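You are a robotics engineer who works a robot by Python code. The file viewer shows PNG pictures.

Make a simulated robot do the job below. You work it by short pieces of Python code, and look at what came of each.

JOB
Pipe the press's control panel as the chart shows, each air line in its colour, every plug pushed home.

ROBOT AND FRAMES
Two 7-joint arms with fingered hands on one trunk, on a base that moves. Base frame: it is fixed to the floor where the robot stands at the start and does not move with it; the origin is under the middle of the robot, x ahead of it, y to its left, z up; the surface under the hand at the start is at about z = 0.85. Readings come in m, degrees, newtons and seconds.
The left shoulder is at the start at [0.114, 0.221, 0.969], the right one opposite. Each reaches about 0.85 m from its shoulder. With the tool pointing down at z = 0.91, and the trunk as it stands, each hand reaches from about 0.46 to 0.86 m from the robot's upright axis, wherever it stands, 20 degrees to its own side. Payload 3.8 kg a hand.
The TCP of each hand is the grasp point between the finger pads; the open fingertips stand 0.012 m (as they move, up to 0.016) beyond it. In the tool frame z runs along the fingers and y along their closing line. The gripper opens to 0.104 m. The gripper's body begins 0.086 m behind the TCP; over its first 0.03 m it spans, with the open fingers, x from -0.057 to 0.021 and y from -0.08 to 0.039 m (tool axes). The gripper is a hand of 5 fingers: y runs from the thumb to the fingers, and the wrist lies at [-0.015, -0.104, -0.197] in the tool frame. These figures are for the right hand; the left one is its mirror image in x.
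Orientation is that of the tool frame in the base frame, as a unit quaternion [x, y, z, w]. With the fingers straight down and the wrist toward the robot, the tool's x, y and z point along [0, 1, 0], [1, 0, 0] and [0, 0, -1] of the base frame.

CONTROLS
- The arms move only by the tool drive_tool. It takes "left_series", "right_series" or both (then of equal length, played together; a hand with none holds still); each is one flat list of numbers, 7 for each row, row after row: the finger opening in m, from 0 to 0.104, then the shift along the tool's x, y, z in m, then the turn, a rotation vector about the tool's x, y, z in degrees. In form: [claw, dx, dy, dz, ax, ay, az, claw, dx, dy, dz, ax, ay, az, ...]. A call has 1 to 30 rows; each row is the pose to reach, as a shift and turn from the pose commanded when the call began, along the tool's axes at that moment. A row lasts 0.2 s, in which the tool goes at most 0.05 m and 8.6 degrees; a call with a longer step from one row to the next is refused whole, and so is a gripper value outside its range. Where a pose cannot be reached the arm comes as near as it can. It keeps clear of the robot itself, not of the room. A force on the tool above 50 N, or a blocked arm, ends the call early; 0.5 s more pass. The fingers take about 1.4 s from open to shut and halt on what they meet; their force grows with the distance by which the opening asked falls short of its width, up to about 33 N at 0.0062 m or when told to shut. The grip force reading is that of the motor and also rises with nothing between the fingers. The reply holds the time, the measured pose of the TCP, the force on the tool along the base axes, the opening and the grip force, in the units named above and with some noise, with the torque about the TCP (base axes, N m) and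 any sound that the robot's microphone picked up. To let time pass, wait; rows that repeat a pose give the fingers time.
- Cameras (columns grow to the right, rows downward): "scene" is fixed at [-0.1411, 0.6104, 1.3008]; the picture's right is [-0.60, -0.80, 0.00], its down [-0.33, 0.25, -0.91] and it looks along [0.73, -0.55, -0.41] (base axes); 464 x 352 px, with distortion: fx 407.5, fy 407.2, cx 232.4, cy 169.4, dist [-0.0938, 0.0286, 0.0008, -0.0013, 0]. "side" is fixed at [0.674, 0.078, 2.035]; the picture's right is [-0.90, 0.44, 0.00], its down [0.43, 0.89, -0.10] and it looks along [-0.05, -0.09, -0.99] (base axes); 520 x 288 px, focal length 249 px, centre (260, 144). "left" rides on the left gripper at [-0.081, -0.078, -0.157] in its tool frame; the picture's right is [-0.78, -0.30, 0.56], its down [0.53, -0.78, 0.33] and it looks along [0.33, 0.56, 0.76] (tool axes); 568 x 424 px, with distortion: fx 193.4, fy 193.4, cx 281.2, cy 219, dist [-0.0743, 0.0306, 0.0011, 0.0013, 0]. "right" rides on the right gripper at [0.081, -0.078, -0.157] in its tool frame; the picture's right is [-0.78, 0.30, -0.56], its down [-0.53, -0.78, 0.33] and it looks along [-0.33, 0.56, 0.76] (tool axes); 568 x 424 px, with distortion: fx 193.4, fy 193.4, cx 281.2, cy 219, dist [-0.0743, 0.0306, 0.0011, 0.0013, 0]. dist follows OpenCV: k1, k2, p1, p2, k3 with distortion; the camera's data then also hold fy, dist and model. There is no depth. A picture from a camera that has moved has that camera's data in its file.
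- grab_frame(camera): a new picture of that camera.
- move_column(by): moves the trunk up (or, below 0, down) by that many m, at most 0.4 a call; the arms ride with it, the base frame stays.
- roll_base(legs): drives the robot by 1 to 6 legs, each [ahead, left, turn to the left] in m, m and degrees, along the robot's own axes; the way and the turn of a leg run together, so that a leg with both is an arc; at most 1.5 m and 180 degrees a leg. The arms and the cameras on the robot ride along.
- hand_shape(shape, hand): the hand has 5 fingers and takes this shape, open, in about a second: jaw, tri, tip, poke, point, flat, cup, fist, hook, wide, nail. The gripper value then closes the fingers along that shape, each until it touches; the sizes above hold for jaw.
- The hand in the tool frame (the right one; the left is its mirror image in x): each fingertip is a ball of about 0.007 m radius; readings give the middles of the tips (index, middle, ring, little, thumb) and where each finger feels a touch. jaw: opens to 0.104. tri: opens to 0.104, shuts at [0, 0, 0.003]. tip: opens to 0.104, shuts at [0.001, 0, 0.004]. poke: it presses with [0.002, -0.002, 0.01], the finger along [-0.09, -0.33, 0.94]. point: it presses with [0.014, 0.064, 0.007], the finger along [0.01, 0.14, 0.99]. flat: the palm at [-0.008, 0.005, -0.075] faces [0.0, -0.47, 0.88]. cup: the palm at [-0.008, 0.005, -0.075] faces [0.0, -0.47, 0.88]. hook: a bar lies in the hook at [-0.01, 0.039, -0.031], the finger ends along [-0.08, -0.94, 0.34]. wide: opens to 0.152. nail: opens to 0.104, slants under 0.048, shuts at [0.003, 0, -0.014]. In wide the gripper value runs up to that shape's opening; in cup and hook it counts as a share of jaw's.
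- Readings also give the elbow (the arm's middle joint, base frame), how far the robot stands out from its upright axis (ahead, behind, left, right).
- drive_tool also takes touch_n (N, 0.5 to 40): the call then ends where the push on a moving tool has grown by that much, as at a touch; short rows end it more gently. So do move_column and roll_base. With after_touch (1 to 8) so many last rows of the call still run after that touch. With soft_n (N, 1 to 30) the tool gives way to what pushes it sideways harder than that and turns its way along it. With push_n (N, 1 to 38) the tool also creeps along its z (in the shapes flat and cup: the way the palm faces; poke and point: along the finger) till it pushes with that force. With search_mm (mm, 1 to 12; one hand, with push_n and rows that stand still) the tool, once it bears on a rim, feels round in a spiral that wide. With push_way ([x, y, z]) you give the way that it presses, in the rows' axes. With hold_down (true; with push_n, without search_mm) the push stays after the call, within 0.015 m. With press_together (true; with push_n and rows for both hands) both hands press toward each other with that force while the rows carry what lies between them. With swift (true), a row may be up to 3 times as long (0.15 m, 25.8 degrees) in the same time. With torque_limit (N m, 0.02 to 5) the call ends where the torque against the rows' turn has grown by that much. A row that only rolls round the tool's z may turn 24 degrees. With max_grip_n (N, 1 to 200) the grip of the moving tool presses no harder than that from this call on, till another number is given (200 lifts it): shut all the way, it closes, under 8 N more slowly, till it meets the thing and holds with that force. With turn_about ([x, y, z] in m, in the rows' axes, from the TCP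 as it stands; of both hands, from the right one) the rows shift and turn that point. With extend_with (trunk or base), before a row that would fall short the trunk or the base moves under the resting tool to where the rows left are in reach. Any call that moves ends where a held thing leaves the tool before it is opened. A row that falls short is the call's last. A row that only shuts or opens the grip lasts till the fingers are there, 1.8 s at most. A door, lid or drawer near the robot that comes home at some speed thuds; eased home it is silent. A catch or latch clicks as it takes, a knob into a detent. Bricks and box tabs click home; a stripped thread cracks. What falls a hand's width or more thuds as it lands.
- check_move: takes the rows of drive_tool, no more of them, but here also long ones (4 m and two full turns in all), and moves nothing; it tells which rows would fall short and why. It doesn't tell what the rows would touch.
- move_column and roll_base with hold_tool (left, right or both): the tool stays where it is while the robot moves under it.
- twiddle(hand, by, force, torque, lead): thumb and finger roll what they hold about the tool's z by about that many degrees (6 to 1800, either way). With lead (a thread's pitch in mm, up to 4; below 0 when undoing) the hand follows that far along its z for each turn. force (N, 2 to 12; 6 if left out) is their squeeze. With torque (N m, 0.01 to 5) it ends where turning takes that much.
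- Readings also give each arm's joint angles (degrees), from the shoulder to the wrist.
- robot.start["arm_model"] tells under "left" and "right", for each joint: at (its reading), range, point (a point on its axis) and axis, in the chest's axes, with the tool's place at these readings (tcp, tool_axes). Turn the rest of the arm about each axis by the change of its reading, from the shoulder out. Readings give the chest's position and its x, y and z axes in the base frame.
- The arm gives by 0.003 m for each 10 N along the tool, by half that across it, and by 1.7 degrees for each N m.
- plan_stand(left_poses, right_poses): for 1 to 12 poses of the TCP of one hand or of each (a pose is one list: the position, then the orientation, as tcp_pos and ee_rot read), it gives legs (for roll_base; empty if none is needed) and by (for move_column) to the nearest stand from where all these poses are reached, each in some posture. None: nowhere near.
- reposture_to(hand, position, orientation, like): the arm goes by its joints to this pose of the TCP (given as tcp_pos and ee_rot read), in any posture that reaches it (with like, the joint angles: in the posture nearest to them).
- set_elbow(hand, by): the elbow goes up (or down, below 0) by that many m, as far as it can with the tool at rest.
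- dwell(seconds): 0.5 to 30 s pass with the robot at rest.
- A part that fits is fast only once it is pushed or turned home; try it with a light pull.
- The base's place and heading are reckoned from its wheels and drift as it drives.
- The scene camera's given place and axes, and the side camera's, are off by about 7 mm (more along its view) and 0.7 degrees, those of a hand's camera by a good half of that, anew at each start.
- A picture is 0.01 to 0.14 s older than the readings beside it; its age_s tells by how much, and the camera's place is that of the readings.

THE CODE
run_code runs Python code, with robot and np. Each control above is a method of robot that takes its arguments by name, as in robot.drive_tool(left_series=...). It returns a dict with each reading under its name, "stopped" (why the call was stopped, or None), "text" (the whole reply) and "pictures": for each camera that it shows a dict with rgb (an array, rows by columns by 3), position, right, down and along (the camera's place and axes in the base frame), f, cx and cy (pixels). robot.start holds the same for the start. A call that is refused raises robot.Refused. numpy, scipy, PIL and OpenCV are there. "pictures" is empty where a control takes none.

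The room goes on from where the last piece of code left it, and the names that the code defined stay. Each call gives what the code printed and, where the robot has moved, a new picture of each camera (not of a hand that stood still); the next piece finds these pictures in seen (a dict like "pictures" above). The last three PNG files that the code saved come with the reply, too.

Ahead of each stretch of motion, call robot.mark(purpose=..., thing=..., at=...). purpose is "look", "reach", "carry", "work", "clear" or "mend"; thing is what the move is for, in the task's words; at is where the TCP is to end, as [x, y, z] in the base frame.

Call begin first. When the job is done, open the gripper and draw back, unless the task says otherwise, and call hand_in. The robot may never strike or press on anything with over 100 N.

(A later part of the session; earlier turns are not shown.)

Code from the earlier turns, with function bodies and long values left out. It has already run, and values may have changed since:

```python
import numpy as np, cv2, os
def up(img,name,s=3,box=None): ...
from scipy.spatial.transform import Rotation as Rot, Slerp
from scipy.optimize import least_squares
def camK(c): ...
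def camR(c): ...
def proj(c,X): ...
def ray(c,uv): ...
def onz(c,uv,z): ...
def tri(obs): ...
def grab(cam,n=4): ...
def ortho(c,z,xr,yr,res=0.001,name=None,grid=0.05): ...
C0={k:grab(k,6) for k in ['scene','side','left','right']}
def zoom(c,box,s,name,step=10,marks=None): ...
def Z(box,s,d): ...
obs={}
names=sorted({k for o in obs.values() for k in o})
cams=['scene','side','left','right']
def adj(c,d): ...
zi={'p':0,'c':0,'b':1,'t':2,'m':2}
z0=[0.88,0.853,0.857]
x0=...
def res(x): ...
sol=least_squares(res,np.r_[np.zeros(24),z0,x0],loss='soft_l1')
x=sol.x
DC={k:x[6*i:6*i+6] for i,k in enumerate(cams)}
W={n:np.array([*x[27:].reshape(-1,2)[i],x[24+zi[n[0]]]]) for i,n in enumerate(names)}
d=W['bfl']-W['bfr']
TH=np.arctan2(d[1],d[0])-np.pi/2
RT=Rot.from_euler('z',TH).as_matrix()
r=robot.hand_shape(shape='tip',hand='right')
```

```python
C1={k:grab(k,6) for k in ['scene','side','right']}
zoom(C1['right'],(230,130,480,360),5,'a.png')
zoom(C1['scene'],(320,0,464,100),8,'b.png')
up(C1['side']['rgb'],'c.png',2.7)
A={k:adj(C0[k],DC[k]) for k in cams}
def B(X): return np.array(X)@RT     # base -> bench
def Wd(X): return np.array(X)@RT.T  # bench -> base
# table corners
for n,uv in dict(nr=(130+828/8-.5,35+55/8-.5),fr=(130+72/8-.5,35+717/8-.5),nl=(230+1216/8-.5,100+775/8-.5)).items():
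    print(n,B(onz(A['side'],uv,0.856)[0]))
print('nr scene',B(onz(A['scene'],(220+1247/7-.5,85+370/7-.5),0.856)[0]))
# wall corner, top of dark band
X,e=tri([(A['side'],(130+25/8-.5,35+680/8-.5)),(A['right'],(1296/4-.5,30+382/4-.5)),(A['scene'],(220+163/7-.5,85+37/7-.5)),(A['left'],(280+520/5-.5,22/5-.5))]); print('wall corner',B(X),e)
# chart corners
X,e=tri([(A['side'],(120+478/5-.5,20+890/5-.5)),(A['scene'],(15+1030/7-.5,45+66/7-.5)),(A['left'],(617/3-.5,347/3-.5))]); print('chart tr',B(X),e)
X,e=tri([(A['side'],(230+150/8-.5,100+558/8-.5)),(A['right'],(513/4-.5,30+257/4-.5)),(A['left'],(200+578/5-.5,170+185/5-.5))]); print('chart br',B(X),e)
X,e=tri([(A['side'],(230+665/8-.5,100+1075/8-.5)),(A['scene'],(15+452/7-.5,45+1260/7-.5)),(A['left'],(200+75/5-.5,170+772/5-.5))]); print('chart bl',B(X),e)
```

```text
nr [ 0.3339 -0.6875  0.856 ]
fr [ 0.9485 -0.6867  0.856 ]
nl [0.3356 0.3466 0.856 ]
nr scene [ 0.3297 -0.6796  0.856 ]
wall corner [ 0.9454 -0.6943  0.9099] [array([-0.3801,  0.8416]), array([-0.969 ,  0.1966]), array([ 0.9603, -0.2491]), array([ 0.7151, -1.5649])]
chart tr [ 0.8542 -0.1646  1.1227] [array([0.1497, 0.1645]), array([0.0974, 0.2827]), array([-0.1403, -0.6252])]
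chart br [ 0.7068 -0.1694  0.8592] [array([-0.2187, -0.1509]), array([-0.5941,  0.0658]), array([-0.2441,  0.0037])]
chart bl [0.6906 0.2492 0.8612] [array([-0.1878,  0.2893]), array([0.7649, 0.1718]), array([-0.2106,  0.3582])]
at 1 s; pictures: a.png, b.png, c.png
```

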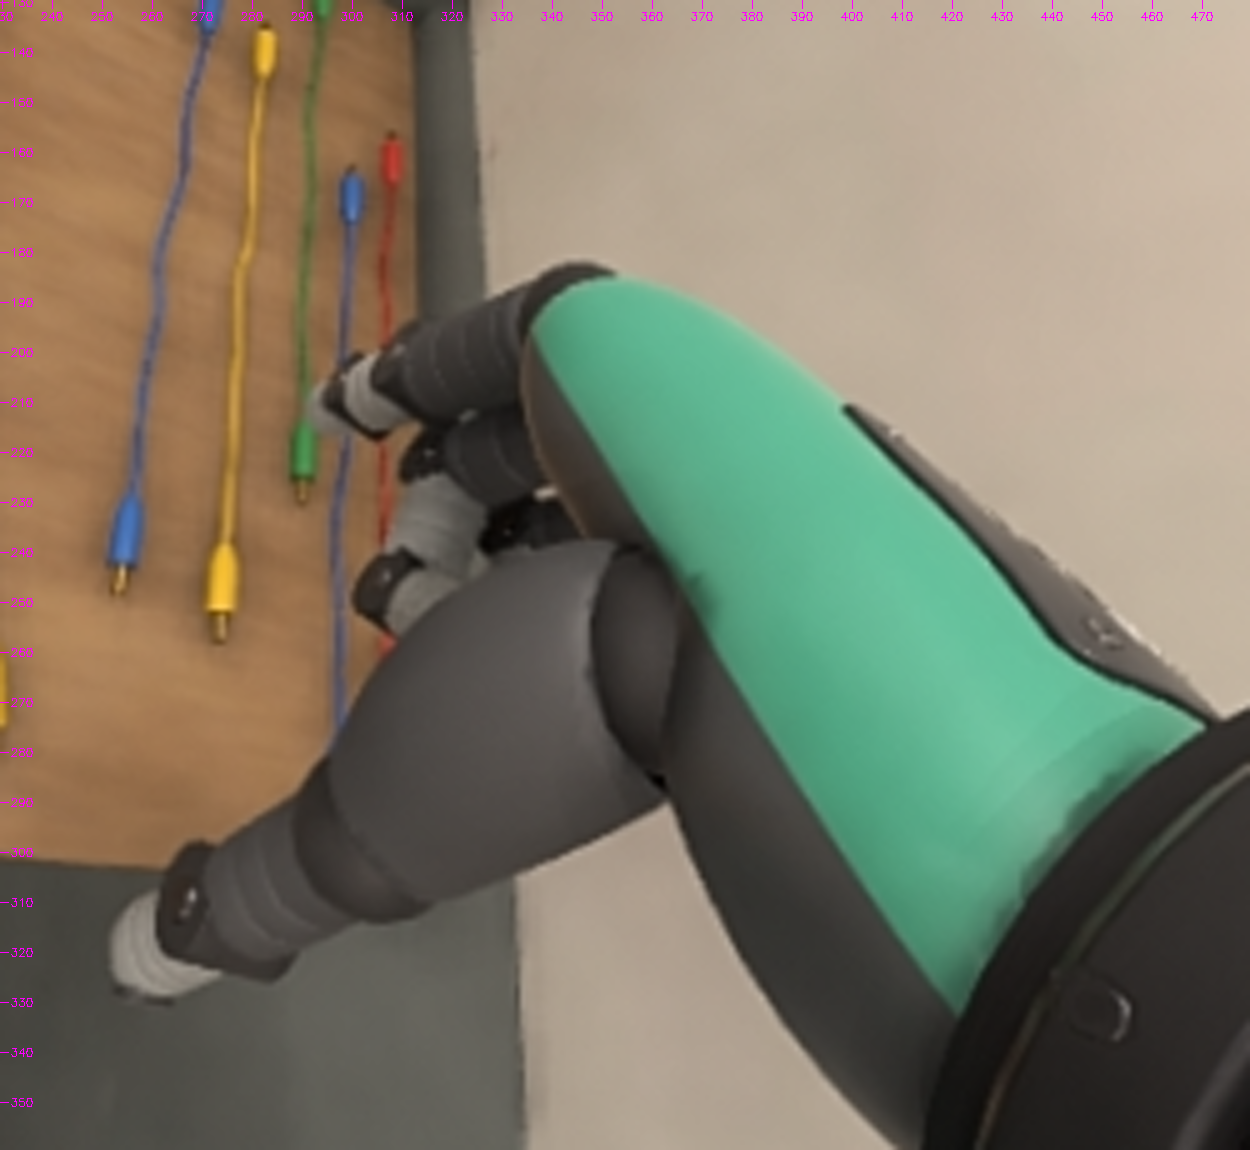

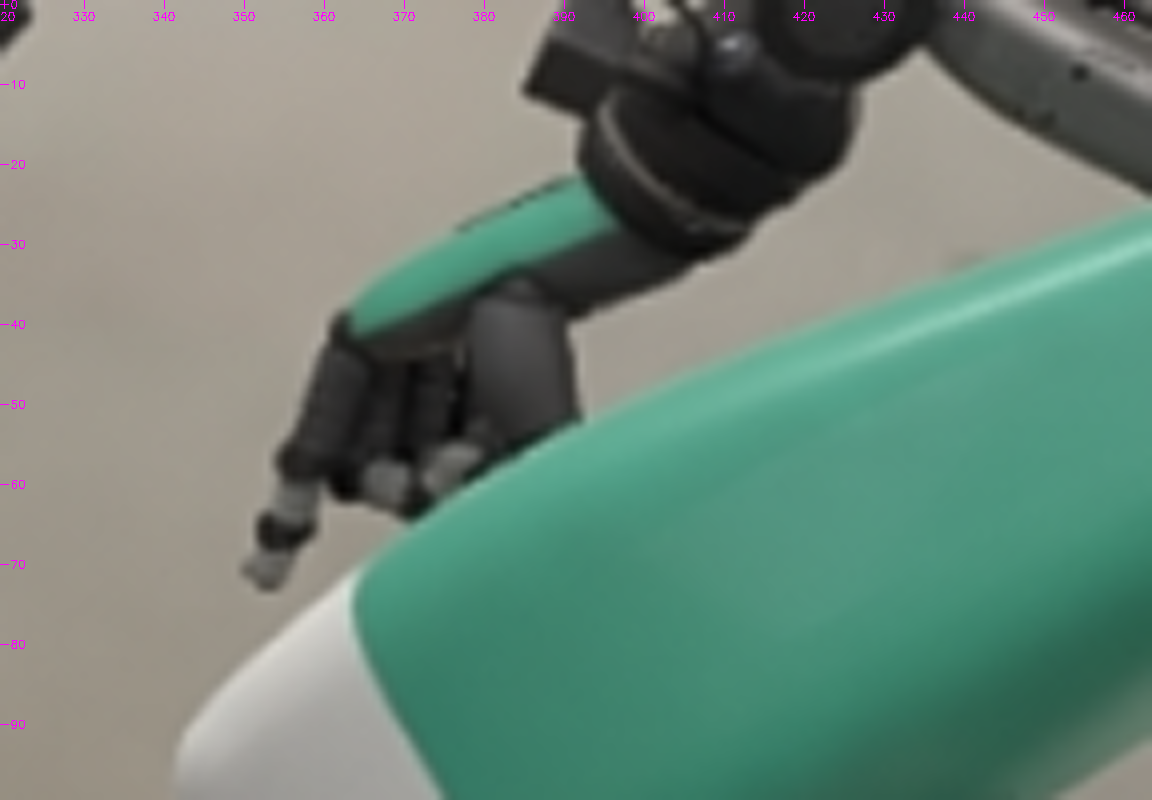

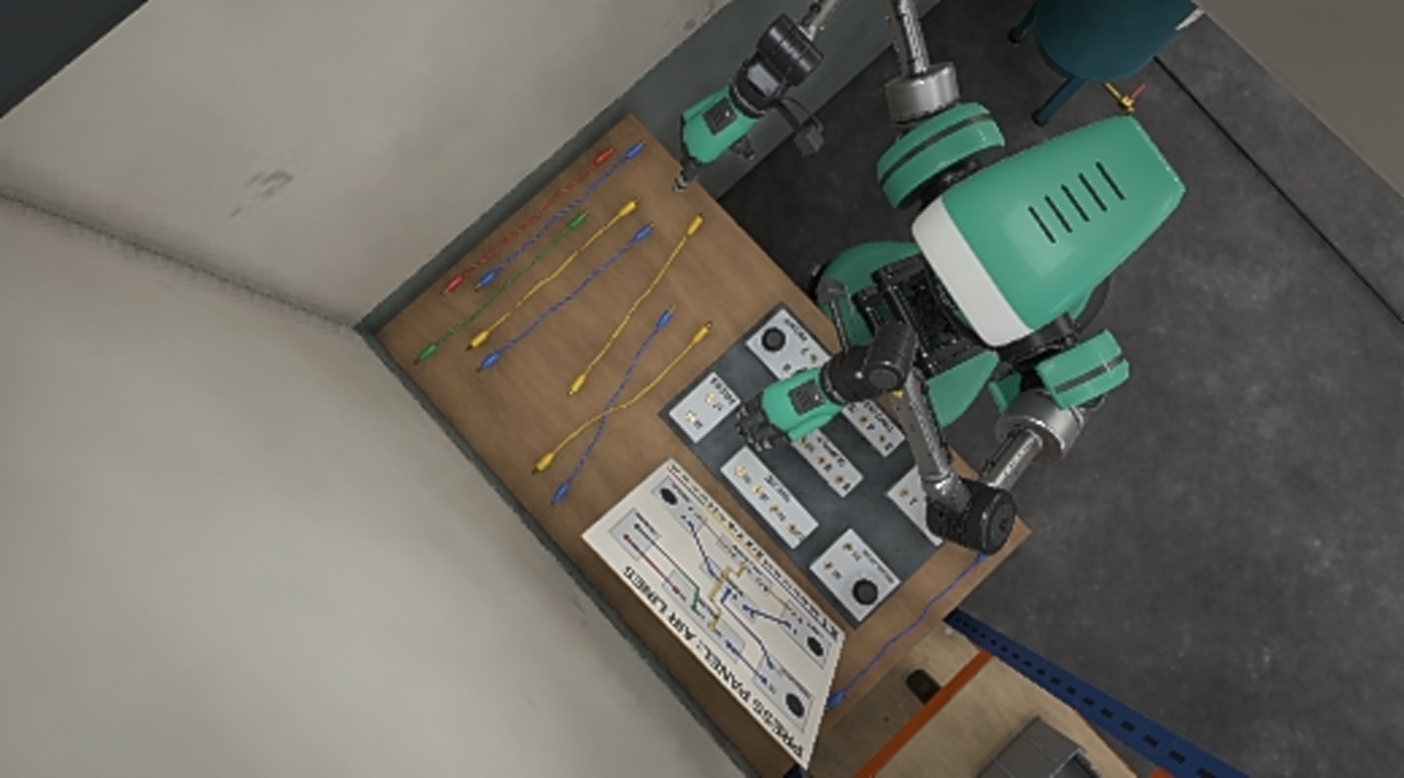

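```python
AM=robot.start['arm_model']
def rodr(a,t):
    K=np.array([[0,-a[2],a[1]],[a[2],0,-a[0]],[-a[1],a[0],0]]); return np.eye(3)+np.sin(t)*K+(1-np.cos(t))*K@K
MOD={}
for h in ('left','right'):
    m=AM[h]; ax=np.array(m['axis']); ax/=np.linalg.norm(ax,axis=1,keepdims=True)
    U,_,Vt=np.linalg.svd(np.array(m['tool_axes']).T)
    MOD[h]=dict(q0=np.radians(m['at']),lim=np.radians(m['range']),pt=np.array(m['point']),ax=ax,tcp=np.array(m['tcp']),R=U@Vt)
def fk(h,q,chest):
    m=MOD[h]; p,R=chest[0].copy(),chest[1].copy(); pts=[];axs=[]
    for i in range(7):
        pts.append(p+R@m['pt'][i]); axs.append(R@m['ax'][i])
        Ri=rodr(m['ax'][i],q[i]-m['q0'][i]); p=p+R@(m['pt'][i]-Ri@m['pt'][i]); R=R@Ri
    return p+R@m['tcp'],R@m['R'],np.array(pts),np.array(axs)
def chest_of(r): return np.array(r['chest position']),np.array(r['chest axes']).T
def ik(h,p,R,chest,q,it=60,qref=None,kn=0.):
    m=MOD[h]; q=q.copy()
    for k in range(it):
        P,RR,pts,axs=fk(h,q,chest)
        e=np.r_[p-P,0.25*Rot.from_matrix(R@RR.T).as_rotvec()]
        if np.linalg.norm(e)<2e-4 and (kn==0 or k>15): break
        J=np.r_[np.cross(axs,P-pts).T,0.25*axs.T]
        w=np.ones(7)
        for _ in range(2):
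            Jw=J*w; Ji=Jw.T@np.linalg.inv(Jw@Jw.T+1e-4*np.eye(6)); dq=w*(Ji@e)
            bad=((q<=m['lim'][:,0]+1e-6)&(dq<0))|((q>=m['lim'][:,1]-1e-6)&(dq>0))
            if not bad.any(): break
            w[bad]=0
        if kn and k<15:
            dq=dq+w*((np.eye(7)-Ji@Jw)@(kn*(qref-q)))
        n=np.abs(dq).max()
        if n>.4: dq*=.4/n
        q=np.clip(q+dq,m['lim'][:,0],m['lim'][:,1])
    return q,np.linalg.norm(e)
CH=chest_of(r)
for h in MOD:
    P_,R_,pts,axs=fk(h,np.radians(r[h+'_joint angles']),CH); print(h,P_,r[h+'_tcp_pos'],pts[3],r[h+'_elbow']); print(B(pts))
    print('upper',np.linalg.norm(pts[3]-pts[1]),'fore',np.linalg.norm(pts[5]-pts[3]))
    for i in (2,4,6):
        a=axs[i]; o=pts[1] if i==2 else pts[5]; d=o-pts[i]; print(i,'off',np.linalg.norm(d-a*(a@d)), 'elb off',np.linalg.norm(np.cross(pts[3]-pts[i],a)))
UZ=np.array([0,0,1.])
def azv(deg): return Wd([np.cos(np.radians(deg)),np.sin(np.radians(deg)),0])   # bench azimuth: 0=+u, 90=+v
def R_from(h,a,lean,al):
    # a: pin direction (world); lean: unit vector perp. to a, the side to which the wrist leans; al: angle between tool z and pin
    s,c=np.sin(np.radians(al)),np.cos(np.radians(al)); sg=1 if h=='right' else -1
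    z=c*a-s*lean; x=sg*(-s*a-c*lean); return np.c_[x,np.cross(z,x),z]
def R_ins(h,phi,al): return R_from(h,-UZ,azv(phi),al)
def R_pick(h,a,al): a=np.array([a[0],a[1],0.]); a/=np.linalg.norm(a); return R_from(h,a,UZ,al)
print(R_ins('right',-90,45)); print(B(R_pick('right',azv(180),45).T))
# rack upright
for uv in [(27,0),(75,350),(0,20),(48,350)]: 
    v=ray(A['scene'],uv)[0]; print('scene ray az',np.degrees(np.arctan2(B(v)[1],B(v)[0])),B(A['scene']['position']))
for uv in [(355,225),(350,229),(430,270),(420,280)]:
    v=ray(A['side'],uv)[0]; print('side ray az',np.degrees(np.arctan2(B(v)[1],B(v)[0])),B(A['side']['position']),v[2])
def pose(p,R): return [*map(float,p),*map(float,Rot.from_matrix(R).as_quat())]
for n in ['B1n','Y1n','Y2n','B2n','Y3n','Gn','B3n']:
    a=W['t'+n]-W['m'+n]
    print(n,robot.plan_stand(right_poses=[pose(W['m'+n],R_pick('right',a,45))])['text'])
```

```text
left [0.544  0.049  1.0975] [0.5451, 0.0495, 1.0957] [0.3723 0.3044 1.0801] [0.3722, 0.3036, 1.0787]
[[ 0.1536  0.1108  0.9694]
 [ 0.1741  0.1768  0.9694]
 [ 0.2568  0.1846  0.9971]
 [ 0.4459  0.1801  1.0801]
 [ 0.4628  0.1024  1.1549]
 [ 0.4388 -0.0695  1.2949]
 [ 0.4704 -0.0792  1.2509]]
upper 0.2935113558031314 fore 0.3293398692779264
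2 off 7.827314729935468e-05 elb off 0.029629147589161044
4 off 3.047754587028254e-05 elb off 0.029652649985268672
6 off 0.00011273616851572035 elb off 0.30198911933153705
right [ 0.4815 -0.2978  1.0898] [0.4822, -0.2985, 1.0895] [ 0.1255 -0.4628  1.1364] [0.1269, -0.4624, 1.1354]
[[ 0.0633 -0.1796  0.9695]
 [ 0.0428 -0.2455  0.9695]
 [ 0.0174 -0.3161  1.0145]
 [-0.0176 -0.4792  1.1364]
 [ 0.0724 -0.4726  1.1976]
 [ 0.2671 -0.4108  1.287 ]
 [ 0.2988 -0.4206  1.2431]]
upper 0.2934704456794464 fore 0.3292773414118273
2 off 4.992747337706874e-05 elb off 0.029549614443540633
4 off 1.0348808638109908e-05 elb off 0.029640478215052782
6 off 2.4923950990629352e-05 elb off 0.327844302566928
[[-0.21    0.9549 -0.21  ]
 [ 0.6752  0.297   0.6752]
 [ 0.7071  0.     -0.7071]]
[[ 0.7071 -0.     -0.7071]
 [-0.     -1.      0.    ]
 [-0.7071  0.     -0.7071]]
scene ray az -28.489783208477863 [0.054  0.6233 1.302 ]
scene ray az -25.705801588323148 [0.054  0.6233 1.302 ]
scene ray az -25.118977621682543 [0.054  0.6233 1.302 ]
scene ray az -21.494238636579603 [0.054  0.6233 1.302 ]
side ray az 107.12360000167519 [ 0.6664 -0.1265  2.0388] -0.9201385359286786
side ray az 103.93653890428003 [ 0.6664 -0.1265  2.0388] -0.9231384593432739
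side ray az 106.79447186208127 [ 0.6664 -0.1265  2.0388] -0.7992861585508056
side ray az 102.74980662846566 [ 0.6664 -0.1265  2.0388] -0.8049541857780455
B1n legs: [[0.075, 0.0, 0.0], [0.0, 0.0, 15.0]]
by: 0.0
Y1n legs: [[0.075, 0.075, 0.0]]
by: 0.0
Y2n legs: []
by: 0.0
B2n legs: [[0.075, 0.0, 0.0]]
by: 0.0
Y3n legs: [[0.075, 0.0, 0.0], [0.0, 0.0, 15.0]]
by: 0.0
Gn legs: [[0.15, 0.0, 0.0], [0.0, 0.0, 15.0]]
by: 0.0
B3n legs: [[0.075, 0.0, 0.0]]
by: 0.0
at 1 s; pictures: scene, side
```

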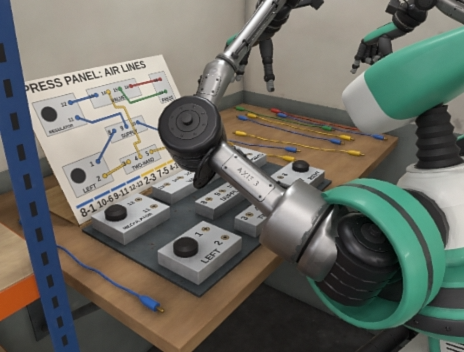

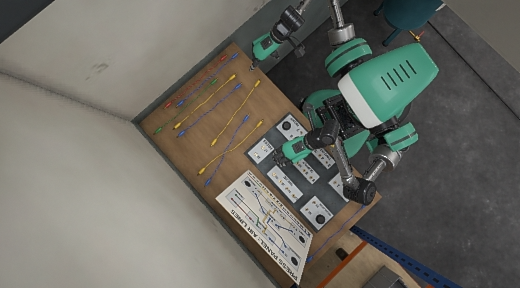

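```python
def show(r,keys=('t','stopped')):
    s=[]
    for h in ('left','right'):
        s.append(f"{h}: B{B(r[h+'_tcp_pos']).round(4)} F{r[h+'_force']} op {r[h+'_opening']} ff {r[h+'_finger_force']} q{r[h+'_joint angles']} elb B{B(r[h+'_elbow']).round(3)}")
    print('t',r['t'],'stopped',r['stopped'],'chest',r['chest position'],r['chest axes'][0],'base',r['robot x, y, heading']); print('\n'.join(s))
    std=('t:','left_','right_','trunk travel','robot x','stands out','chest ')
    ex=[l for l in r['text'].split('\n') if not l.startswith(std)]
    if ex: print('EXTRA',ex)
robot.mark(purpose='reach',thing='air lines and panel (working height)',at=[0.4823,-0.2985,1.0895])
r=robot.move_column(by=0.15,hold_tool='both'); print(r['text'])
```

```text
t: 3.8
left_tcp_pos: [0.5439, 0.0498, 1.0955]
left_ee_rot: [0.707, 0.707, 0.0, -0.001]
left_force: [0.3, 0.5, 0.0]
left_wrist_torque: [-0.02, -0.03, -0.01]
left_opening: 0.1038
left_finger_force: 0.0
left_shape: jaw
left_fingertips: [[-0.0064, 0.0586, 0.0027], [0.0109, 0.0595, 0.0032], [0.0281, 0.061, 0.0003], [0.0436, 0.0579, -0.0193], [-0.0002, -0.0581, 0.0022]]
left_joint angles: [101.7, 30.4, -70.1, 99.9, 62.3, -96.0, 63.0]
left_elbow: [0.3169, 0.3431, 1.1757]
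right_tcp_pos: [0.4824, -0.2959, 1.0883]
right_ee_rot: [0.707, 0.707, -0.001, -0.001]
right_force: [-0.3, -0.4, 0.0]
right_wrist_torque: [-0.02, -0.04, -0.01]
right_opening: 0.1038
right_finger_force: 0.0
right_shape: tip
right_fingertips: [[0.0, 0.0578, 0.0016], [-0.0088, -0.004, -0.0465], [-0.0243, -0.0068, -0.0548], [-0.0367, -0.0083, -0.0624], [0.0, -0.0598, 0.0013]]
right_joint angles: [2.0, 116.8, 20.0, 119.0, 95.8, -58.3, 41.9]
right_elbow: [0.0895, -0.4763, 1.2858]
trunk travel left (down, up): [-0.225, 0.231]
robot x, y, heading: [-0.0014, 0.0004, 0.0]
stands out: [0.621, 0.316, 0.417, 0.556]
chest position: [0.0097, 0.0004, 1.1529]
chest axes: [[0.99, 0.0, -0.1409], [0.0, 1.0, 0.0001], [0.1409, -0.0001, 0.99]]
at 4 s; pictures: scene, side
```

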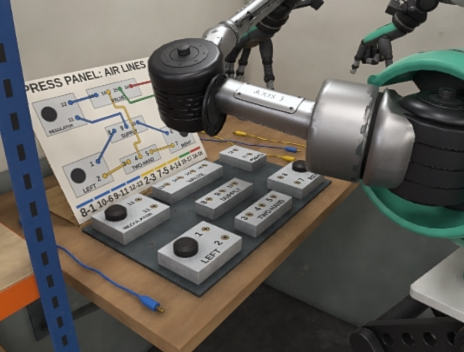

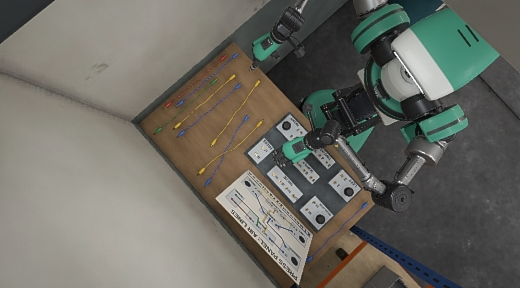

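```python
C2={k:grab(k,6) for k in ['scene','side']}
A2={k:adj(C2[k],DC[k]) for k in C2}
CH=chest_of(r); CH_rel=(CH[0]-np.array([-0.0014,0.0004,0]),CH[1])
def rodv(a,t):
    t=np.asarray(t)[...,None,None]; K=np.array([[0,-a[2],a[1]],[a[2],0,-a[0]],[-a[1],a[0],0]]); return np.eye(3)+np.sin(t)*K+(1-np.cos(t))*(K@K)
def sp1(a,p,q):
    pp=p-(p@a)[...,None]*a; qq=q-(q@a)[...,None]*a
    return np.arctan2(np.cross(pp,qq)@a,(pp*qq).sum(-1))
def dec3(a1,a2,a3,Rm,sg):
    q=Rm@a3; p=a3; d=a1@a2
    al=(d*(a2@p)-q@a1)/(d*d-1); be=(d*(q@a1)-a2@p)/(d*d-1); n=np.cross(a1,a2)
    g=sg*np.sqrt(np.maximum(0,(1-al**2-be**2-2*al*be*d)/(n@n)))
    c=al[:,None]*a1+be[:,None]*a2+g[:,None]*n
    t2=sp1(a2,np.broadcast_to(p,c.shape),c); t1=sp1(a1,c,q)
    R3=np.transpose(rodv(a1,t1)@rodv(a2,t2),(0,2,1))@Rm
    w=np.cross(a3,[.3,.5,.8]); t3=sp1(a3,np.broadcast_to(w,c.shape),R3@w)
    return np.c_[t1,t2,t3]
def wrap(a): return (a+np.pi)%(2*np.pi)-np.pi
def ik_all(h,p,R,chest,n=72):
    m=MOD[h]; pc=chest[1].T@(p-chest[0]); Rc=chest[1].T@R; Rd=Rc@m['R'].T
    S,E,W0=m['pt'][1],m['pt'][3],m['pt'][5]; Wc=pc+Rd@(W0-m['tcp']); D=np.linalg.norm(Wc-S)
    if 'tab' not in m:
        qs=np.radians(np.linspace(12,160,600)); m['tab']=(qs,np.linalg.norm(rodv(m['ax'][3],qs-m['q0'][3])@(W0-E)+E-S,axis=1))
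    qs,ds=m['tab']
    if D>ds.max() or D<ds.min(): return np.zeros((0,7)),np.zeros((0,3)),None
    i0=ds.argmax(); q4=np.interp(-D,-ds[i0:],qs[i0:]); R4=rodr(m['ax'][3],q4-m['q0'][3]); w4=R4@(W0-E)+E-S
    u=(Wc-S)/D; w=w4/np.linalg.norm(w4); ax=np.cross(w,u); sn=np.linalg.norm(ax); R0=rodr(ax/max(sn,1e-9),np.arctan2(sn,w@u))
    Rs=rodv(u,np.linspace(0,2*np.pi,n,endpoint=False))@R0
    Rw=R4.T@np.transpose(Rs,(0,2,1))@Rd; El=(Rs@(E-S)+S)@chest[1].T+chest[0]
    Q=[];EE=[]
    for s1 in (1,-1):
        a=dec3(*m['ax'][:3],Rs,s1)
        for s2 in (1,-1):
            b=dec3(*m['ax'][4:],Rw,s2)
            q=wrap(np.c_[a+m['q0'][:3],np.full(n,q4),b+m['q0'][4:]])
            ok=((q>=m['lim'][:,0])&(q<=m['lim'][:,1])).all(1); Q.append(q[ok]);EE.append(El[ok])
    return np.vstack(Q),np.vstack(EE),chest[1]@Wc+chest[0]
def chest_at(bu,bv,hd,rel=None):
    rel=rel or CH_rel
    Rz=Rot.from_euler('z',TH+np.radians(hd)).as_matrix(); return Wd([bu,bv,0])+Rz@rel[0],Rz@rel[1]
def segd(P,a,b):
    t=np.clip(((P-a)*(b-a)).sum(-1)/((b-a)**2).sum(-1),0,1); return np.linalg.norm(P-a-t[...,None]*(b-a),axis=-1)
def clear(h,El,Wr,chest):
    # rough clearance of elbow/forearm/upper arm to the room and the own body
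    S=chest[1]@MOD[h]['pt'][1]+chest[0]; c=np.full(len(El),1.)
    for t,rad,fore in [(0,.07,1),(.33,.045,1),(.66,.045,1),(1,.05,1),(.4,.05,0)]:
        X=El+(Wr-El)*t if fore else El+(S-El)*t; b=B(X)
        c=np.minimum(c,b[:,1]+0.69-rad)
        c=np.minimum(c,np.hypot(b[:,0]-.525,b[:,1]-.40)-.03-rad)
        top=np.where(b[:,1]>-.28,0.96,0.865)
        c=np.minimum(c,np.hypot(np.maximum(0,.335-b[:,0]),np.maximum(0,b[:,2]-top))-rad)
        xc=(X-chest[0])@chest[1]
        c=np.minimum(c,np.linalg.norm(np.maximum(0,np.abs(xc-[0.01,0,-.1])-[.11,.14,.22]),axis=1)-rad)
        c=np.minimum(c,np.linalg.norm(np.maximum(0,np.abs(xc-[0.05,0,.28])-[.13,.09,.1]),axis=1)-rad)
    return c
def best(h,p,R,chest,br=None):
    Q,El,Wr=ik_all(h,p,R,chest)
    if not len(Q): return -99,None,None
    m=MOD[h]; mg=np.degrees(np.minimum(Q-m['lim'][:,0],m['lim'][:,1]-Q)).min(1)
    sc=np.minimum(mg,clear(h,El,Wr,chest)*500)
    if br is not None: sc=np.where(np.sign(Q[:,5])==br,sc,-98)
    i=sc.argmax(); return sc[i],np.degrees(Q[i]).round(0),B(El[i]).round(2)
Q,El,Wr=ik_all('right',np.array(r['right_tcp_pos']),Rot.from_quat(r['right_ee_rot']).as_matrix(),CH); print(len(Q),np.degrees(Q[::6]).round(0))
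print(fk('right',Q[3],CH)[0])
for n in ['B1','Y1','Y2','B2','Y3','G','B3','R','B4']:
    if 't'+n+'n' not in W: W['t'+n+'n']=W['m'+n+'n']+azv(180)*.028
for base in [(0,0,-17.3),(0.06,0,0),(0.12,0,0),(0.12,-0.08,0),(0.15,-0.05,-17)]:
    ch=chest_at(*base); print('BASE',base)
    for n in ['B1n','Y1n','Y2n','B2n','Y3n','Gn','B3n','Rn','B4n']:
        h='left' if n=='B4n' else 'right'
        print('  ',n,[ (round(x[0]),x[1],x[2]) for x in [best(h,W['m'+n],R_pick(h,W['t'+n]-W['m'+n],45),ch,br) for br in (-1,1)]])
up(C2['scene']['rgb'],'a.png',3); zoom(C2['side'],(230,20,470,245),5,'b.png');
```

```text
-93.   38.]
 [  53.   45.   -6.  119.   51. -114.   26.]
 [  79.   74.  -44.  119. -106.   89. -141.]
 [  54.   49.   -8.  119. -126.  111. -152.]
 [   9.  145.    0.  119.  123.  -34.   30.]
 [   2.  119.   19.  119.   97.  -57.   42.]
 [   9.  145.    0.  119.  -57.   34. -150.]
 [   2.  119.   19.  119.  -83.   57. -138.]]
[ 0.4825 -0.2959  1.0884]
BASE (0, 0, -17.3)
   B1n [(-99, None, None), (-99, None, None)]
   Y1n [(-99, None, None), (-99, None, None)]
   Y2n [(11, array([ 109.,   21., -134.,   70.,   85., -104.,   89.]), array([ 0.22, -0.39,  1.18])), (11, array([ 109.,   21., -134.,   70.,  -95.,  104.,  -91.]), array([ 0.22, -0.39,  1.18]))]
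   B2n [(-99, None, None), (-99, None, None)]
   Y3n [(-99, None, None), (-99, None, None)]
   Gn [(-99, None, None), (-99, None, None)]
   B3n [(20, array([ 76.,   4.,  41.,  22., -92., -95.,  39.]), array([ 0.24, -0.35,  1.06])), (20, array([  76.,    4.,   41.,   22.,   88.,   95., -141.]), array([ 0.24, -0.35,  1.06]))]
   Rn [(-99, None, None), (-99, None, None)]
   B4n [(2, array([ 122.,   62., -144.,   96.,   99., -113.,  120.]), array([0.33, 0.39, 1.19])), (2, array([ 122.,   62., -144.,   96.,  -81.,  113.,  -60.]), array([0.33, 0.39, 1.19]))]
BASE (0.06, 0, 0)
   B1n [(2, array([ 110.,   23., -143.,   64.,   97., -104.,   91.]), array([ 0.38, -0.32,  1.18])), (2, array([ 110.,   23., -143.,   64.,  -83.,  104.,  -89.]), array([ 0.38, -0.32,  1.18]))]
   Y1n [(2, array([ 112.,   19., -142.,   69.,  107., -107.,  102.]), array([ 0.39, -0.3 ,  1.19])), (2, array([ 112.,   19., -142.,   69.,  -73.,  107.,  -78.]), array([ 0.39, -0.3 ,  1.19]))]
   Y2n [(15, array([ -48.,  130.,   21.,  105.,   87., -100.,  105.]), array([ 0.29, -0.44,  1.23])), (15, array([-48., 130.,  21., 105., -93., 100., -75.]), array([ 0.29, -0.44,  1.23]))]
   B2n [(9, array([ 112.,   49., -138.,   72.,   83., -106.,   91.]), array([ 0.32, -0.43,  1.18])), (13, array([ 109.,  -10.,  132.,   72.,    0.,   66., -124.]), array([ 0.4 , -0.19,  1.18]))]
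   Y3n [(12, array([  92.,  -11.,  104.,   68., -149.,  -68.,   36.]), array([ 0.4 , -0.19,  1.11])), (19, array([ 105.,   -4.,  126.,   68.,    4.,   64., -130.]), array([ 0.4 , -0.22,  1.17]))]
   Gn [(-99, None, None), (-99, None, None)]
   B3n [(20, array([-46., 124.,   5.,  78.,  88., -88.,  84.]), array([ 0.26, -0.46,  1.22])), (25, array([ 106.,    2.,  122.,   78.,    6.,   51., -136.]), array([ 0.4 , -0.25,  1.17]))]
   Rn [(32, array([  66.,    9.,   64.,   57., -101.,  -82.,   19.]), array([ 0.36, -0.29,  1.01])), (30, array([  98.,    9.,  117.,   57.,   13.,   61., -140.]), array([ 0.39, -0.29,  1.13]))]
   B4n [(2, array([ 116.,   40., -137.,   95.,  104., -110.,  122.]), array([0.34, 0.39, 1.2 ])), (2, array([ 116.,   40., -137.,   95.,  -76.,  110.,  -58.]), array([0.34, 0.39, 1.2 ]))]
BASE (0.12, 0, 0)
   B1n [(2, array([ 116.,   33., -141.,   84.,   94., -105.,  102.]), array([ 0.42, -0.37,  1.2 ])), (2, array([ 116.,   33., -141.,   84.,  -86.,  105.,  -78.]), array([ 0.42, -0.37,  1.2 ]))]
   Y1n [(2, array([ 119.,   26., -144.,   88.,  108., -104.,  113.]), array([ 0.43, -0.33,  1.22])), (2, array([ 119.,   26., -144.,   88.,  -72.,  104.,  -67.]), array([ 0.43, -0.33,  1.22]))]
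   Y2n [(17, array([-36., 130.,   7., 118.,  87., -94., 112.]), array([ 0.32, -0.44,  1.26])), (17, array([-36., 130.,   7., 118., -93.,  94., -68.]), array([ 0.32, -0.44,  1.26]))]
   B2n [(15, array([-51., 130.,  19.,  90.,  92., -98.,  98.]), array([ 0.35, -0.44,  1.22])), (15, array([-51., 130.,  19.,  90., -88.,  98., -82.]), array([ 0.35, -0.44,  1.22]))]
   Y3n [(18, array([-47., 129.,  11.,  86.,  91., -93.,  92.]), array([ 0.34, -0.44,  1.23])), (18, array([-47., 129.,  11.,  86., -89.,  93., -88.]), array([ 0.34, -0.44,  1.23]))]
   Gn [(24, array([  86.,    2.,   95.,   48., -140.,  -78.,   37.]), array([ 0.45, -0.26,  1.08])), (28, array([  96.,    5.,  117.,   48.,   15.,   73., -135.]), array([ 0.46, -0.27,  1.12]))]
   B3n [(27, array([-29., 120., -11.,  92.,  83., -87.,  89.]), array([ 0.28, -0.48,  1.24])), (27, array([-29., 120., -11.,  92., -97.,  87., -91.]), array([ 0.28, -0.48,  1.24]))]
   Rn [(23, array([  89.,   -0.,  102.,   75., -141.,  -55.,   23.]), array([ 0.46, -0.25,  1.09])), (27, array([ 101.,    4.,  117.,   75.,   14.,   49., -144.]), array([ 0.46, -0.27,  1.15]))]
   B4n [(2, array([ 119.,   47., -139.,  110.,  103., -109.,  130.]), array([0.38, 0.42, 1.2 ])), (2, array([ 119.,   47., -139.,  110.,  -77.,  109.,  -50.]), array([0.38, 0.42, 1.2 ]))]
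BASE (0.12, -0.08, 0)
   B1n [(2, array([ 116.,   21., -141.,   83.,  105., -105.,  108.]), array([ 0.44, -0.39,  1.21])), (2, array([ 116.,   21., -141.,   83.,  -75.,  105.,  -72.]), array([ 0.44, -0.39,  1.21]))]
   Y1n [(2, array([ 118.,   13., -143.,   84.,  118., -103.,  117.]), array([ 0.45, -0.35,  1.22])), (2, array([ 118.,   13., -143.,   84.,  -62.,  103.,  -63.]), array([ 0.45, -0.35,  1.22]))]
   Y2n [(14, array([ -47.,  133.,   24.,  121.,   94., -101.,  122.]), array([ 0.36, -0.51,  1.24])), (14, array([-47., 133.,  24., 121., -86., 101., -58.]), array([ 0.36, -0.51,  1.24]))]
   B2n [(12, array([ -53.,  135.,   26.,   96.,   98., -102.,  109.]), array([ 0.37, -0.5 ,  1.23])), (12, array([-53., 135.,  26.,  96., -82., 102., -71.]), array([ 0.37, -0.5 ,  1.23]))]
   Y3n [(16, array([-50., 130.,  20.,  95.,  93., -99., 103.]), array([ 0.35, -0.52,  1.23])), (16, array([-50., 130.,  20.,  95., -87.,  99., -77.]), array([ 0.35, -0.52,  1.23]))]
   Gn [(17, array([ 61.,  -6.,  52.,  64., -99., -97.,  26.]), array([ 0.42, -0.29,  0.99])), (17, array([  61.,   -6.,   52.,   64.,   81.,   97., -154.]), array([ 0.42, -0.29,  0.99]))]
   B3n [(22, array([-29., 125.,  -7., 105.,  88., -90., 101.]), array([ 0.29, -0.54,  1.26])), (22, array([-29., 125.,  -7., 105., -92.,  90., -79.]), array([ 0.29, -0.54,  1.26]))]
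   Rn [(23, array([-40., 124.,   4.,  90.,  87., -91.,  92.]), array([ 0.31, -0.54,  1.24])), (23, array([-40., 124.,   4.,  90., -93.,  91., -88.]), array([ 0.31, -0.54,  1.24]))]
   B4n [(2, array([ 123.,   58., -144.,  108.,   92., -111.,  119.]), array([0.33, 0.38, 1.2 ])), (2, array([ 123.,   58., -144.,  108.,  -88.,  111.,  -61.]), array([0.33, 0.38, 1.2 ]))]
BASE (0.15, -0.05, -17)
   B1n [(2, array([ 115.,   -0., -144.,   72.,  109., -101.,   99.]), array([ 0.41, -0.34,  1.21])), (2, array([ 115.,   -0., -144.,   72.,  -71.,  101.,  -81.]), array([ 0.41, -0.34,  1.21]))]
   Y1n [(2, array([ 116.,   -5., -142.,   74.,  118., -103.,  108.]), array([ 0.42, -0.31,  1.22])), (2, array([ 116.,   -5., -142.,   74.,  -62.,  103.,  -72.]), array([ 0.42, -0.31,  1.22]))]
   Y2n [(7, array([ 118.,   38., -137.,  113.,   86., -108.,  115.]), array([ 0.31, -0.5 ,  1.21])), (7, array([ 118.,   38., -137.,  113.,  -94.,  108.,  -65.]), array([ 0.31, -0.5 ,  1.21]))]
   B2n [(8, array([ 113.,   31., -136.,   84.,   90., -107.,  101.]), array([ 0.34, -0.48,  1.2 ])), (8, array([ 113.,   31., -136.,   84.,  -90.,  107.,  -79.]), array([ 0.34, -0.48,  1.2 ]))]
   Y3n [(8, array([ 114.,   36., -139.,   83.,   86., -104.,   95.]), array([ 0.32, -0.5 ,  1.2 ])), (8, array([ 114.,   36., -139.,   83.,  -94.,  104.,  -85.]), array([ 0.32, -0.5 ,  1.2 ]))]
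   Gn [(14, array([  67.,   -8.,   35.,   43.,  -89., -101.,   34.]), array([ 0.39, -0.33,  1.02])), (14, array([  67.,   -8.,   35.,   43.,   91.,  101., -146.]), array([ 0.39, -0.33,  1.02]))]
   B3n [(13, array([-52., 134.,  22.,  93.,  84., -95.,  94.]), array([ 0.26, -0.53,  1.23])), (13, array([-52., 134.,  22.,  93., -96.,  95., -86.]), array([ 0.26, -0.53,  1.23]))]
   Rn [(11, array([ 108.,   51., -130.,   77.,   69., -104.,   82.]), array([ 0.27, -0.54,  1.17])), (11, array([ 108.,   51., -130.,   77., -111.,  104.,  -98.]), array([ 0.27, -0.54,  1.17]))]
   B4n [(2, array([  10.,  104.,  -35.,  128.,   88., -111.,  128.]), array([0.37, 0.42, 1.2 ])), (2, array([ 129.,  -13.,  143.,  128.,   -6.,   42., -106.]), array([0.5 , 0.03, 1.27]))]
at 4 s; pictures: a.png, b.png
```

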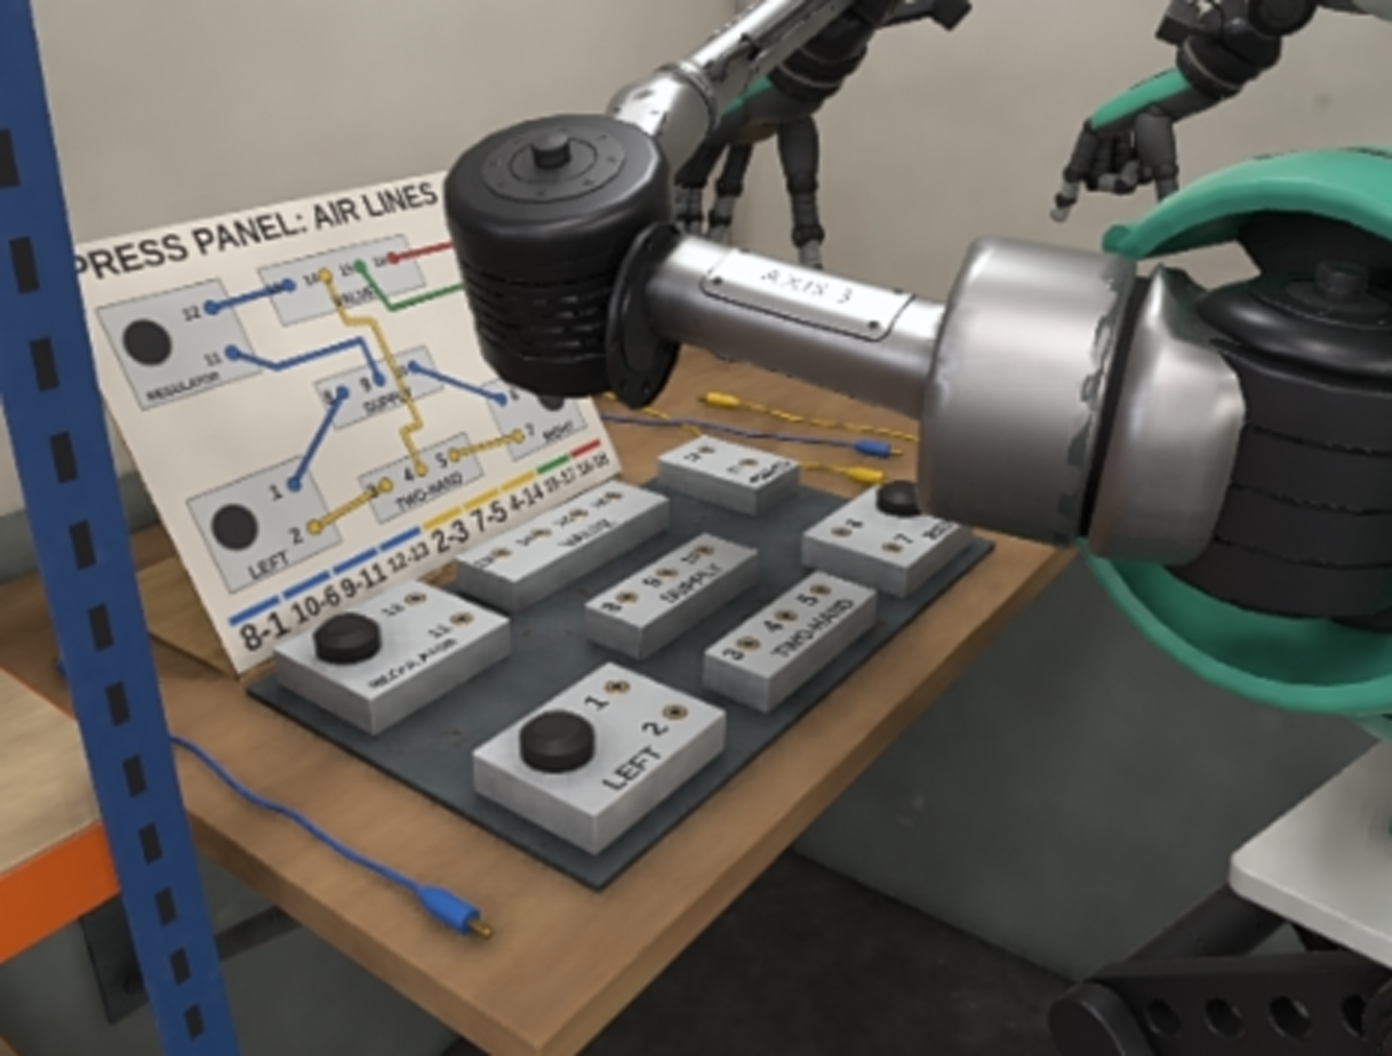

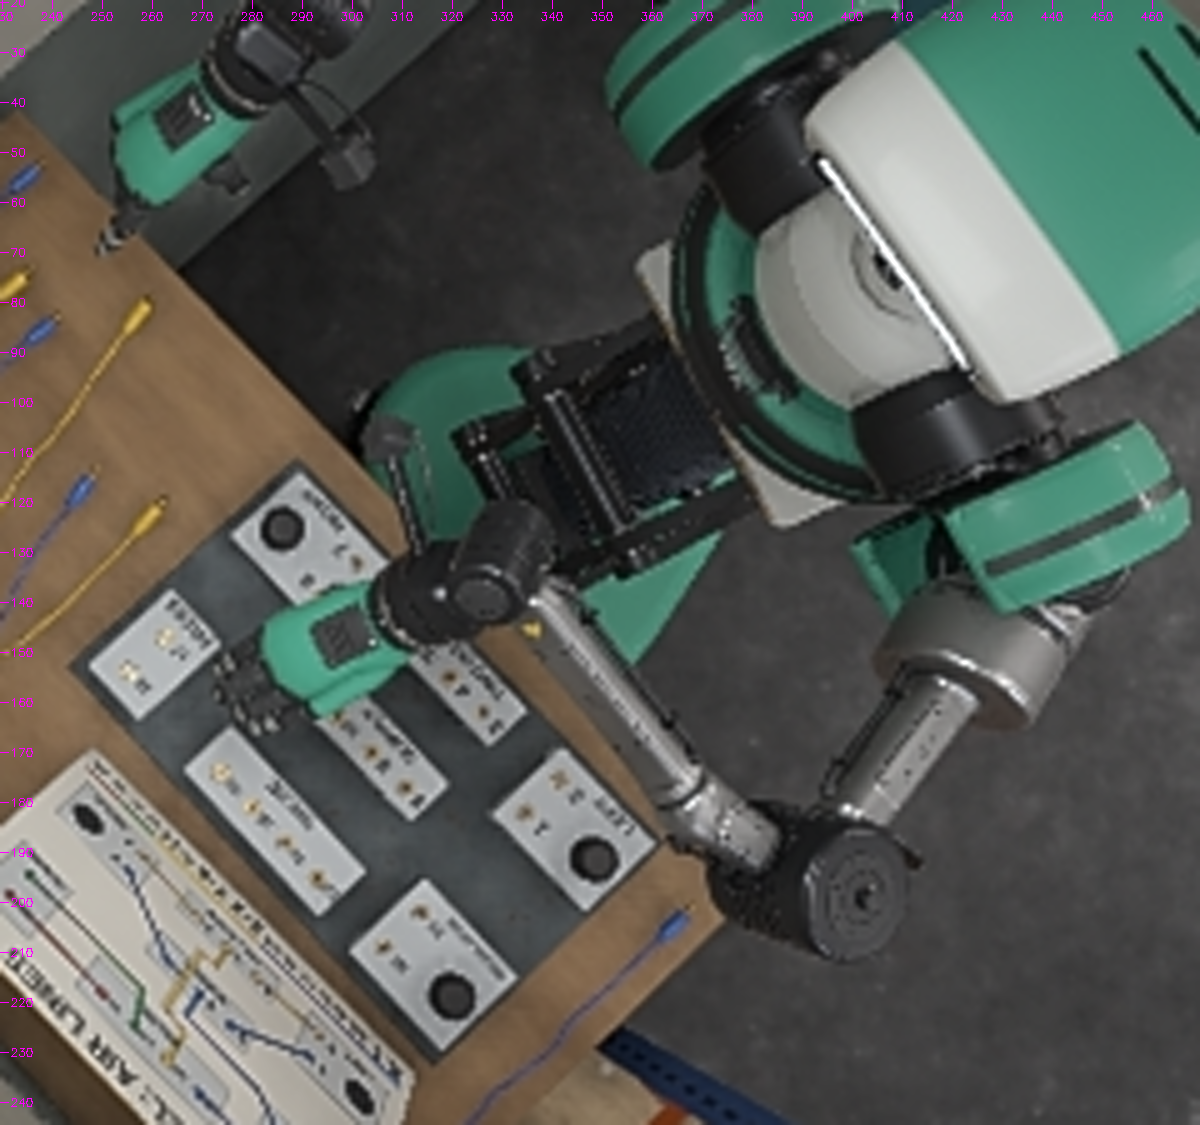

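```python
FAR={'B1':(0.94,0.34),'Y1':(0.96,-0.27),'Y2':(0.97,0.22),'B2':(1,0),'Y3':(1,0),'G':(1,0),'B3':(1,0),'R':(1,0),'B4':(1,0)}
for n,d in FAR.items(): W['t'+n+'f']=W['m'+n+'f']+0.028*Wd([*d,0])
bases=[(0.04,0,0),(0.08,0,0),(0.12,0,0),(0.16,0,0),(0.19,0,0),(0.08,-0.06,0),(0.12,-0.06,0),(0.16,-0.06,0),(0.12,0,-17),(0.16,0,-17)]
chs=[chest_at(*b) for b in bases]
print(' '*16,*[str(b) for b in bases])
def row(lbl,h,p,R): print('%-16s'%lbl,*['%6d'%best(h,p,R,c,-1)[0] for c in chs])
for n in ['B1f','Y1f','Y2f','B2f','Y2n','B2n','Y3n','Gn','B3n','Rn']: row(n,'right',W['m'+n],R_pick('right',W['t'+n]-W['m'+n],45))
for al in (45,55): row('B4n L %d'%al,'left',W['mB4n'],R_pick('left',W['tB4n']-W['mB4n'],al))
for h,p,phis in [('right',13,(-90,-130)),('left',12,(130,165)),('right',14,(-90,-130,180)),('left',14,(180,)),('left',15,(120,180)),('left',16,(120,180)),('right',17,(-90,-140)),('right',18,(-90,-130)),('left',11,(130,165)),('right',9,(-90,-130,180)),('right',8,(-90,-130,180)),('left',1,(130,165)),('left',10,(120,180)),('right',6,(-130,-170)),('left',2,(130,165)),('right',3,(-90,-130,180)),('left',4,(90,130,180)),('right',4,(-90,-130,180)),('left',5,(90,130,180)),('right',7,(-130,-170))]:
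    for ph in phis: row('%s p%d %d'%(h[0],p,ph),h,W['p%d'%p]+UZ*.02,R_ins(h,ph,45 if h=='right' else 35))
# curled fingers
A1={k:adj(C1[k],DC[k]) for k in C1}
p0=np.array([0.4822,-0.2985,1.0895]); R0=Rot.from_quat([0.707,0.707,-0.001,0]).as_matrix()
for n,a,b in [('itip',(325,415),(265,565)),('iDIP',(358,395),(285,528)),('iPIP',(405,368),(305,462)),('iMCP',(575,295),(355,335)),('mPIP',(428,455),(345,478)),('mDIP',(385,585),(412,495))]:
    X,e=tri([(A1['right'],(230+a[0]/5-.5,130+a[1]/5-.5)),(A1['scene'],(320+b[0]/8-.5,b[1]/8-.5))]); print(n,R0.T@(X-p0),np.round(e,1).ravel())
for n,a,b in [('REG',(346,630),(452,997)),('LEFT',(556,730),(594,860))]:
    X,e=tri([(A2['scene'],(a[0]/3-.5,a[1]/3-.5)),(A2['side'],(230+b[0]/5-.5,20+b[1]/5-.5))]); print(n,B(X),np.round(e,1).ravel())
X,e=tri([(A['left'],(200+1175/5-.5,170+570/5-.5)),(A['right'],(266/4-.5,30+667/4-.5))]); print('RIGHT',B(X),e)
```

```text
(0.04, 0, 0) (0.08, 0, 0) (0.12, 0, 0) (0.16, 0, 0) (0.19, 0, 0) (0.08, -0.06, 0) (0.12, -0.06, 0) (0.16, -0.06, 0) (0.12, 0, -17) (0.16, 0, -17)
B1f                 -99    -99    -99    -99     34    -99    -99     23    -99    -99
Y1f                 -99    -99     46     49     49     27     49     49    -99     29
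Y2f                 -99     33     38     40     42     42     45     44     23     36
B2f                 -99    -99    -99    -99     11    -99    -99     11    -99    -99
Y2n                  13     17     17     17     12     12     14     14      6      8
B2n                   9      9     15     17     19      7     12     15     10      7
Y3n                  14     10     18     22     22     10     16     18     10     10
Gn                  -99    -99     23     18     15     22     19      9    -99     19
B3n                  19     25     27     27     28     21     24     25     11     14
Rn                   33     28     22     28     29     18     23     25     23     16
B4n L 45              2      2      2      2      0      2      2      2      2      0
B4n L 55              8     10     12     11      7     12     12     12     12      5
r p13 -90            14     14     14     14     14     14     14     14     14     14
r p13 -130           14     14     14     14     14     14     14     14     14     14
l p12 130            26     22     14      6      0     21     13      5      1    -99
l p12 165            16     12      7      6      6     16     13      9      4      1
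r p14 -90            14     14     14     14     14     14     14     14     14     14
r p14 -130           14     14     14     14     12     14     14     14     14     14
r p14 180             3      9     14     13     12      3      7      6      0      3
l p14 180             4    -16      5     12     16      1      7     13     15     16
l p15 120            26     22     13      4      4     26     21     10      2     -2
l p15 180             4    -98      4     10     13      0      6     12     14     17
l p16 120            26     26     17     11      8     26     21     13      9      9
l p16 180             6    -98      1      7      8    -15      4     11     12     17
r p17 -90            39     30     22     14      9     26     18     10     36     27
r p17 -140           14      9      1    -99    -99     11      3    -99     14      6
r p18 -90            50     40     31     23     17     37     28     19     46     37
r p18 -130           14     14     11      4    -99     14     12      4     14     14
l p11 130            21     13      5    -99    -99     12      4    -99    -99    -99
l p11 165            11      6      7      7      2     12      9      2      1    -99
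r p9 -90             14     13      6    -99    -99     14     10      4     14     11
r p9 -130            14     10      4    -99    -99     14     13      8     14      9
r p9 180             14     12     10      8      6      6      3      1      2      0
r p8 -90             14     14      9      2    -99     14     14      9     14     14
r p8 -130            14     14     11      6     -6     14      9      8     14      4
r p8 180              8      7      6      4      2      1    -99    -99    -99    -99
l p1 130            -99    -99    -99    -99    -99    -99    -99    -99    -99    -99
l p1 165              5    -99    -99    -99    -99    -99    -99    -99    -99    -99
l p10 120            21     15      7      3      0      7      1    -99    -99    -99
l p10 180             9     11     11      9      8     17     15     14     19     15
r p6 -130           -99    -99    -99    -99    -99    -99    -99    -99    -99    -99
r p6 -170             6      1    -99    -99    -99     10      1    -18      4    -14
l p2 130            -99    -99    -99    -99    -99    -99    -99    -99    -99    -99
l p2 165            -99    -99    -99    -99    -99    -99    -99    -99    -99    -99
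r p3 -90              5    -99    -99    -99    -99      6      1    -99      4    -99
r p3 -130             8     -1    -21    -25    -25     -1    -21    -25    -24    -25
r p3 180              4      2    -35    -35    -29    -99    -99    -99    -35    -35
l p4 90               1    -99    -99    -99    -99    -99    -99    -99    -99    -99
l p4 130              2    -99    -99    -99    -99    -99    -99    -99    -99    -99
l p4 180             14     11      2    -17    -25     13      2    -17     12     -6
r p4 -90              2    -99    -99    -99    -99      1    -99    -99      0    -99
r p4 -130             2    -99    -99    -99    -99     -1    -21    -25    -18    -99
r p4 180             10      7     -8    -25    -25      0    -99    -99    -35    -25
l p5 90               4    -99    -99    -99    -99    -99    -99    -99    -99    -99
l p5 130              8      4    -15    -99    -99    -99    -99    -99    -99    -99
l p5 180              9      8      2    -17    -24     13      2    -17     12      0
r p7 -130           -99    -99    -99    -99    -99    -99    -99    -99    -99    -99
r p7 -170             0    -99    -99    -99    -99      0    -20    -25    -99    -99
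itip [ 0.0041  0.0524 -0.0043] [ 0.2 -2.   0.7  0.4]
iDIP [ 0.005   0.0479 -0.0184] [ 0.  -0.2  0.1  0. ]
iPIP [ 0.0103  0.0392 -0.0416] [ 0.1 -0.3  0.1  0.1]
iMCP [ 0.0134  0.0255 -0.0849] [-0.6  1.8 -0.4 -0.4]
mPIP [-0.003   0.0313 -0.0362] [ 0.1 -1.4  0.5  0.2]
mDIP [-0.001   0.0026 -0.0355] [-0.2 -2.4  0.8  0.2]
REG [0.6204 0.2116 0.9039] [0.5 0.  0.  0.2]
LEFT [0.4428 0.2116 0.9037] [ 0.1 -0.  -0.   0. ]
RIGHT [ 0.4396 -0.1978  0.9098] [array([0.2528, 0.7635]), array([ 0.9452, -0.3772])]
at 4 s; pictures: none, as the robot has not moved
```

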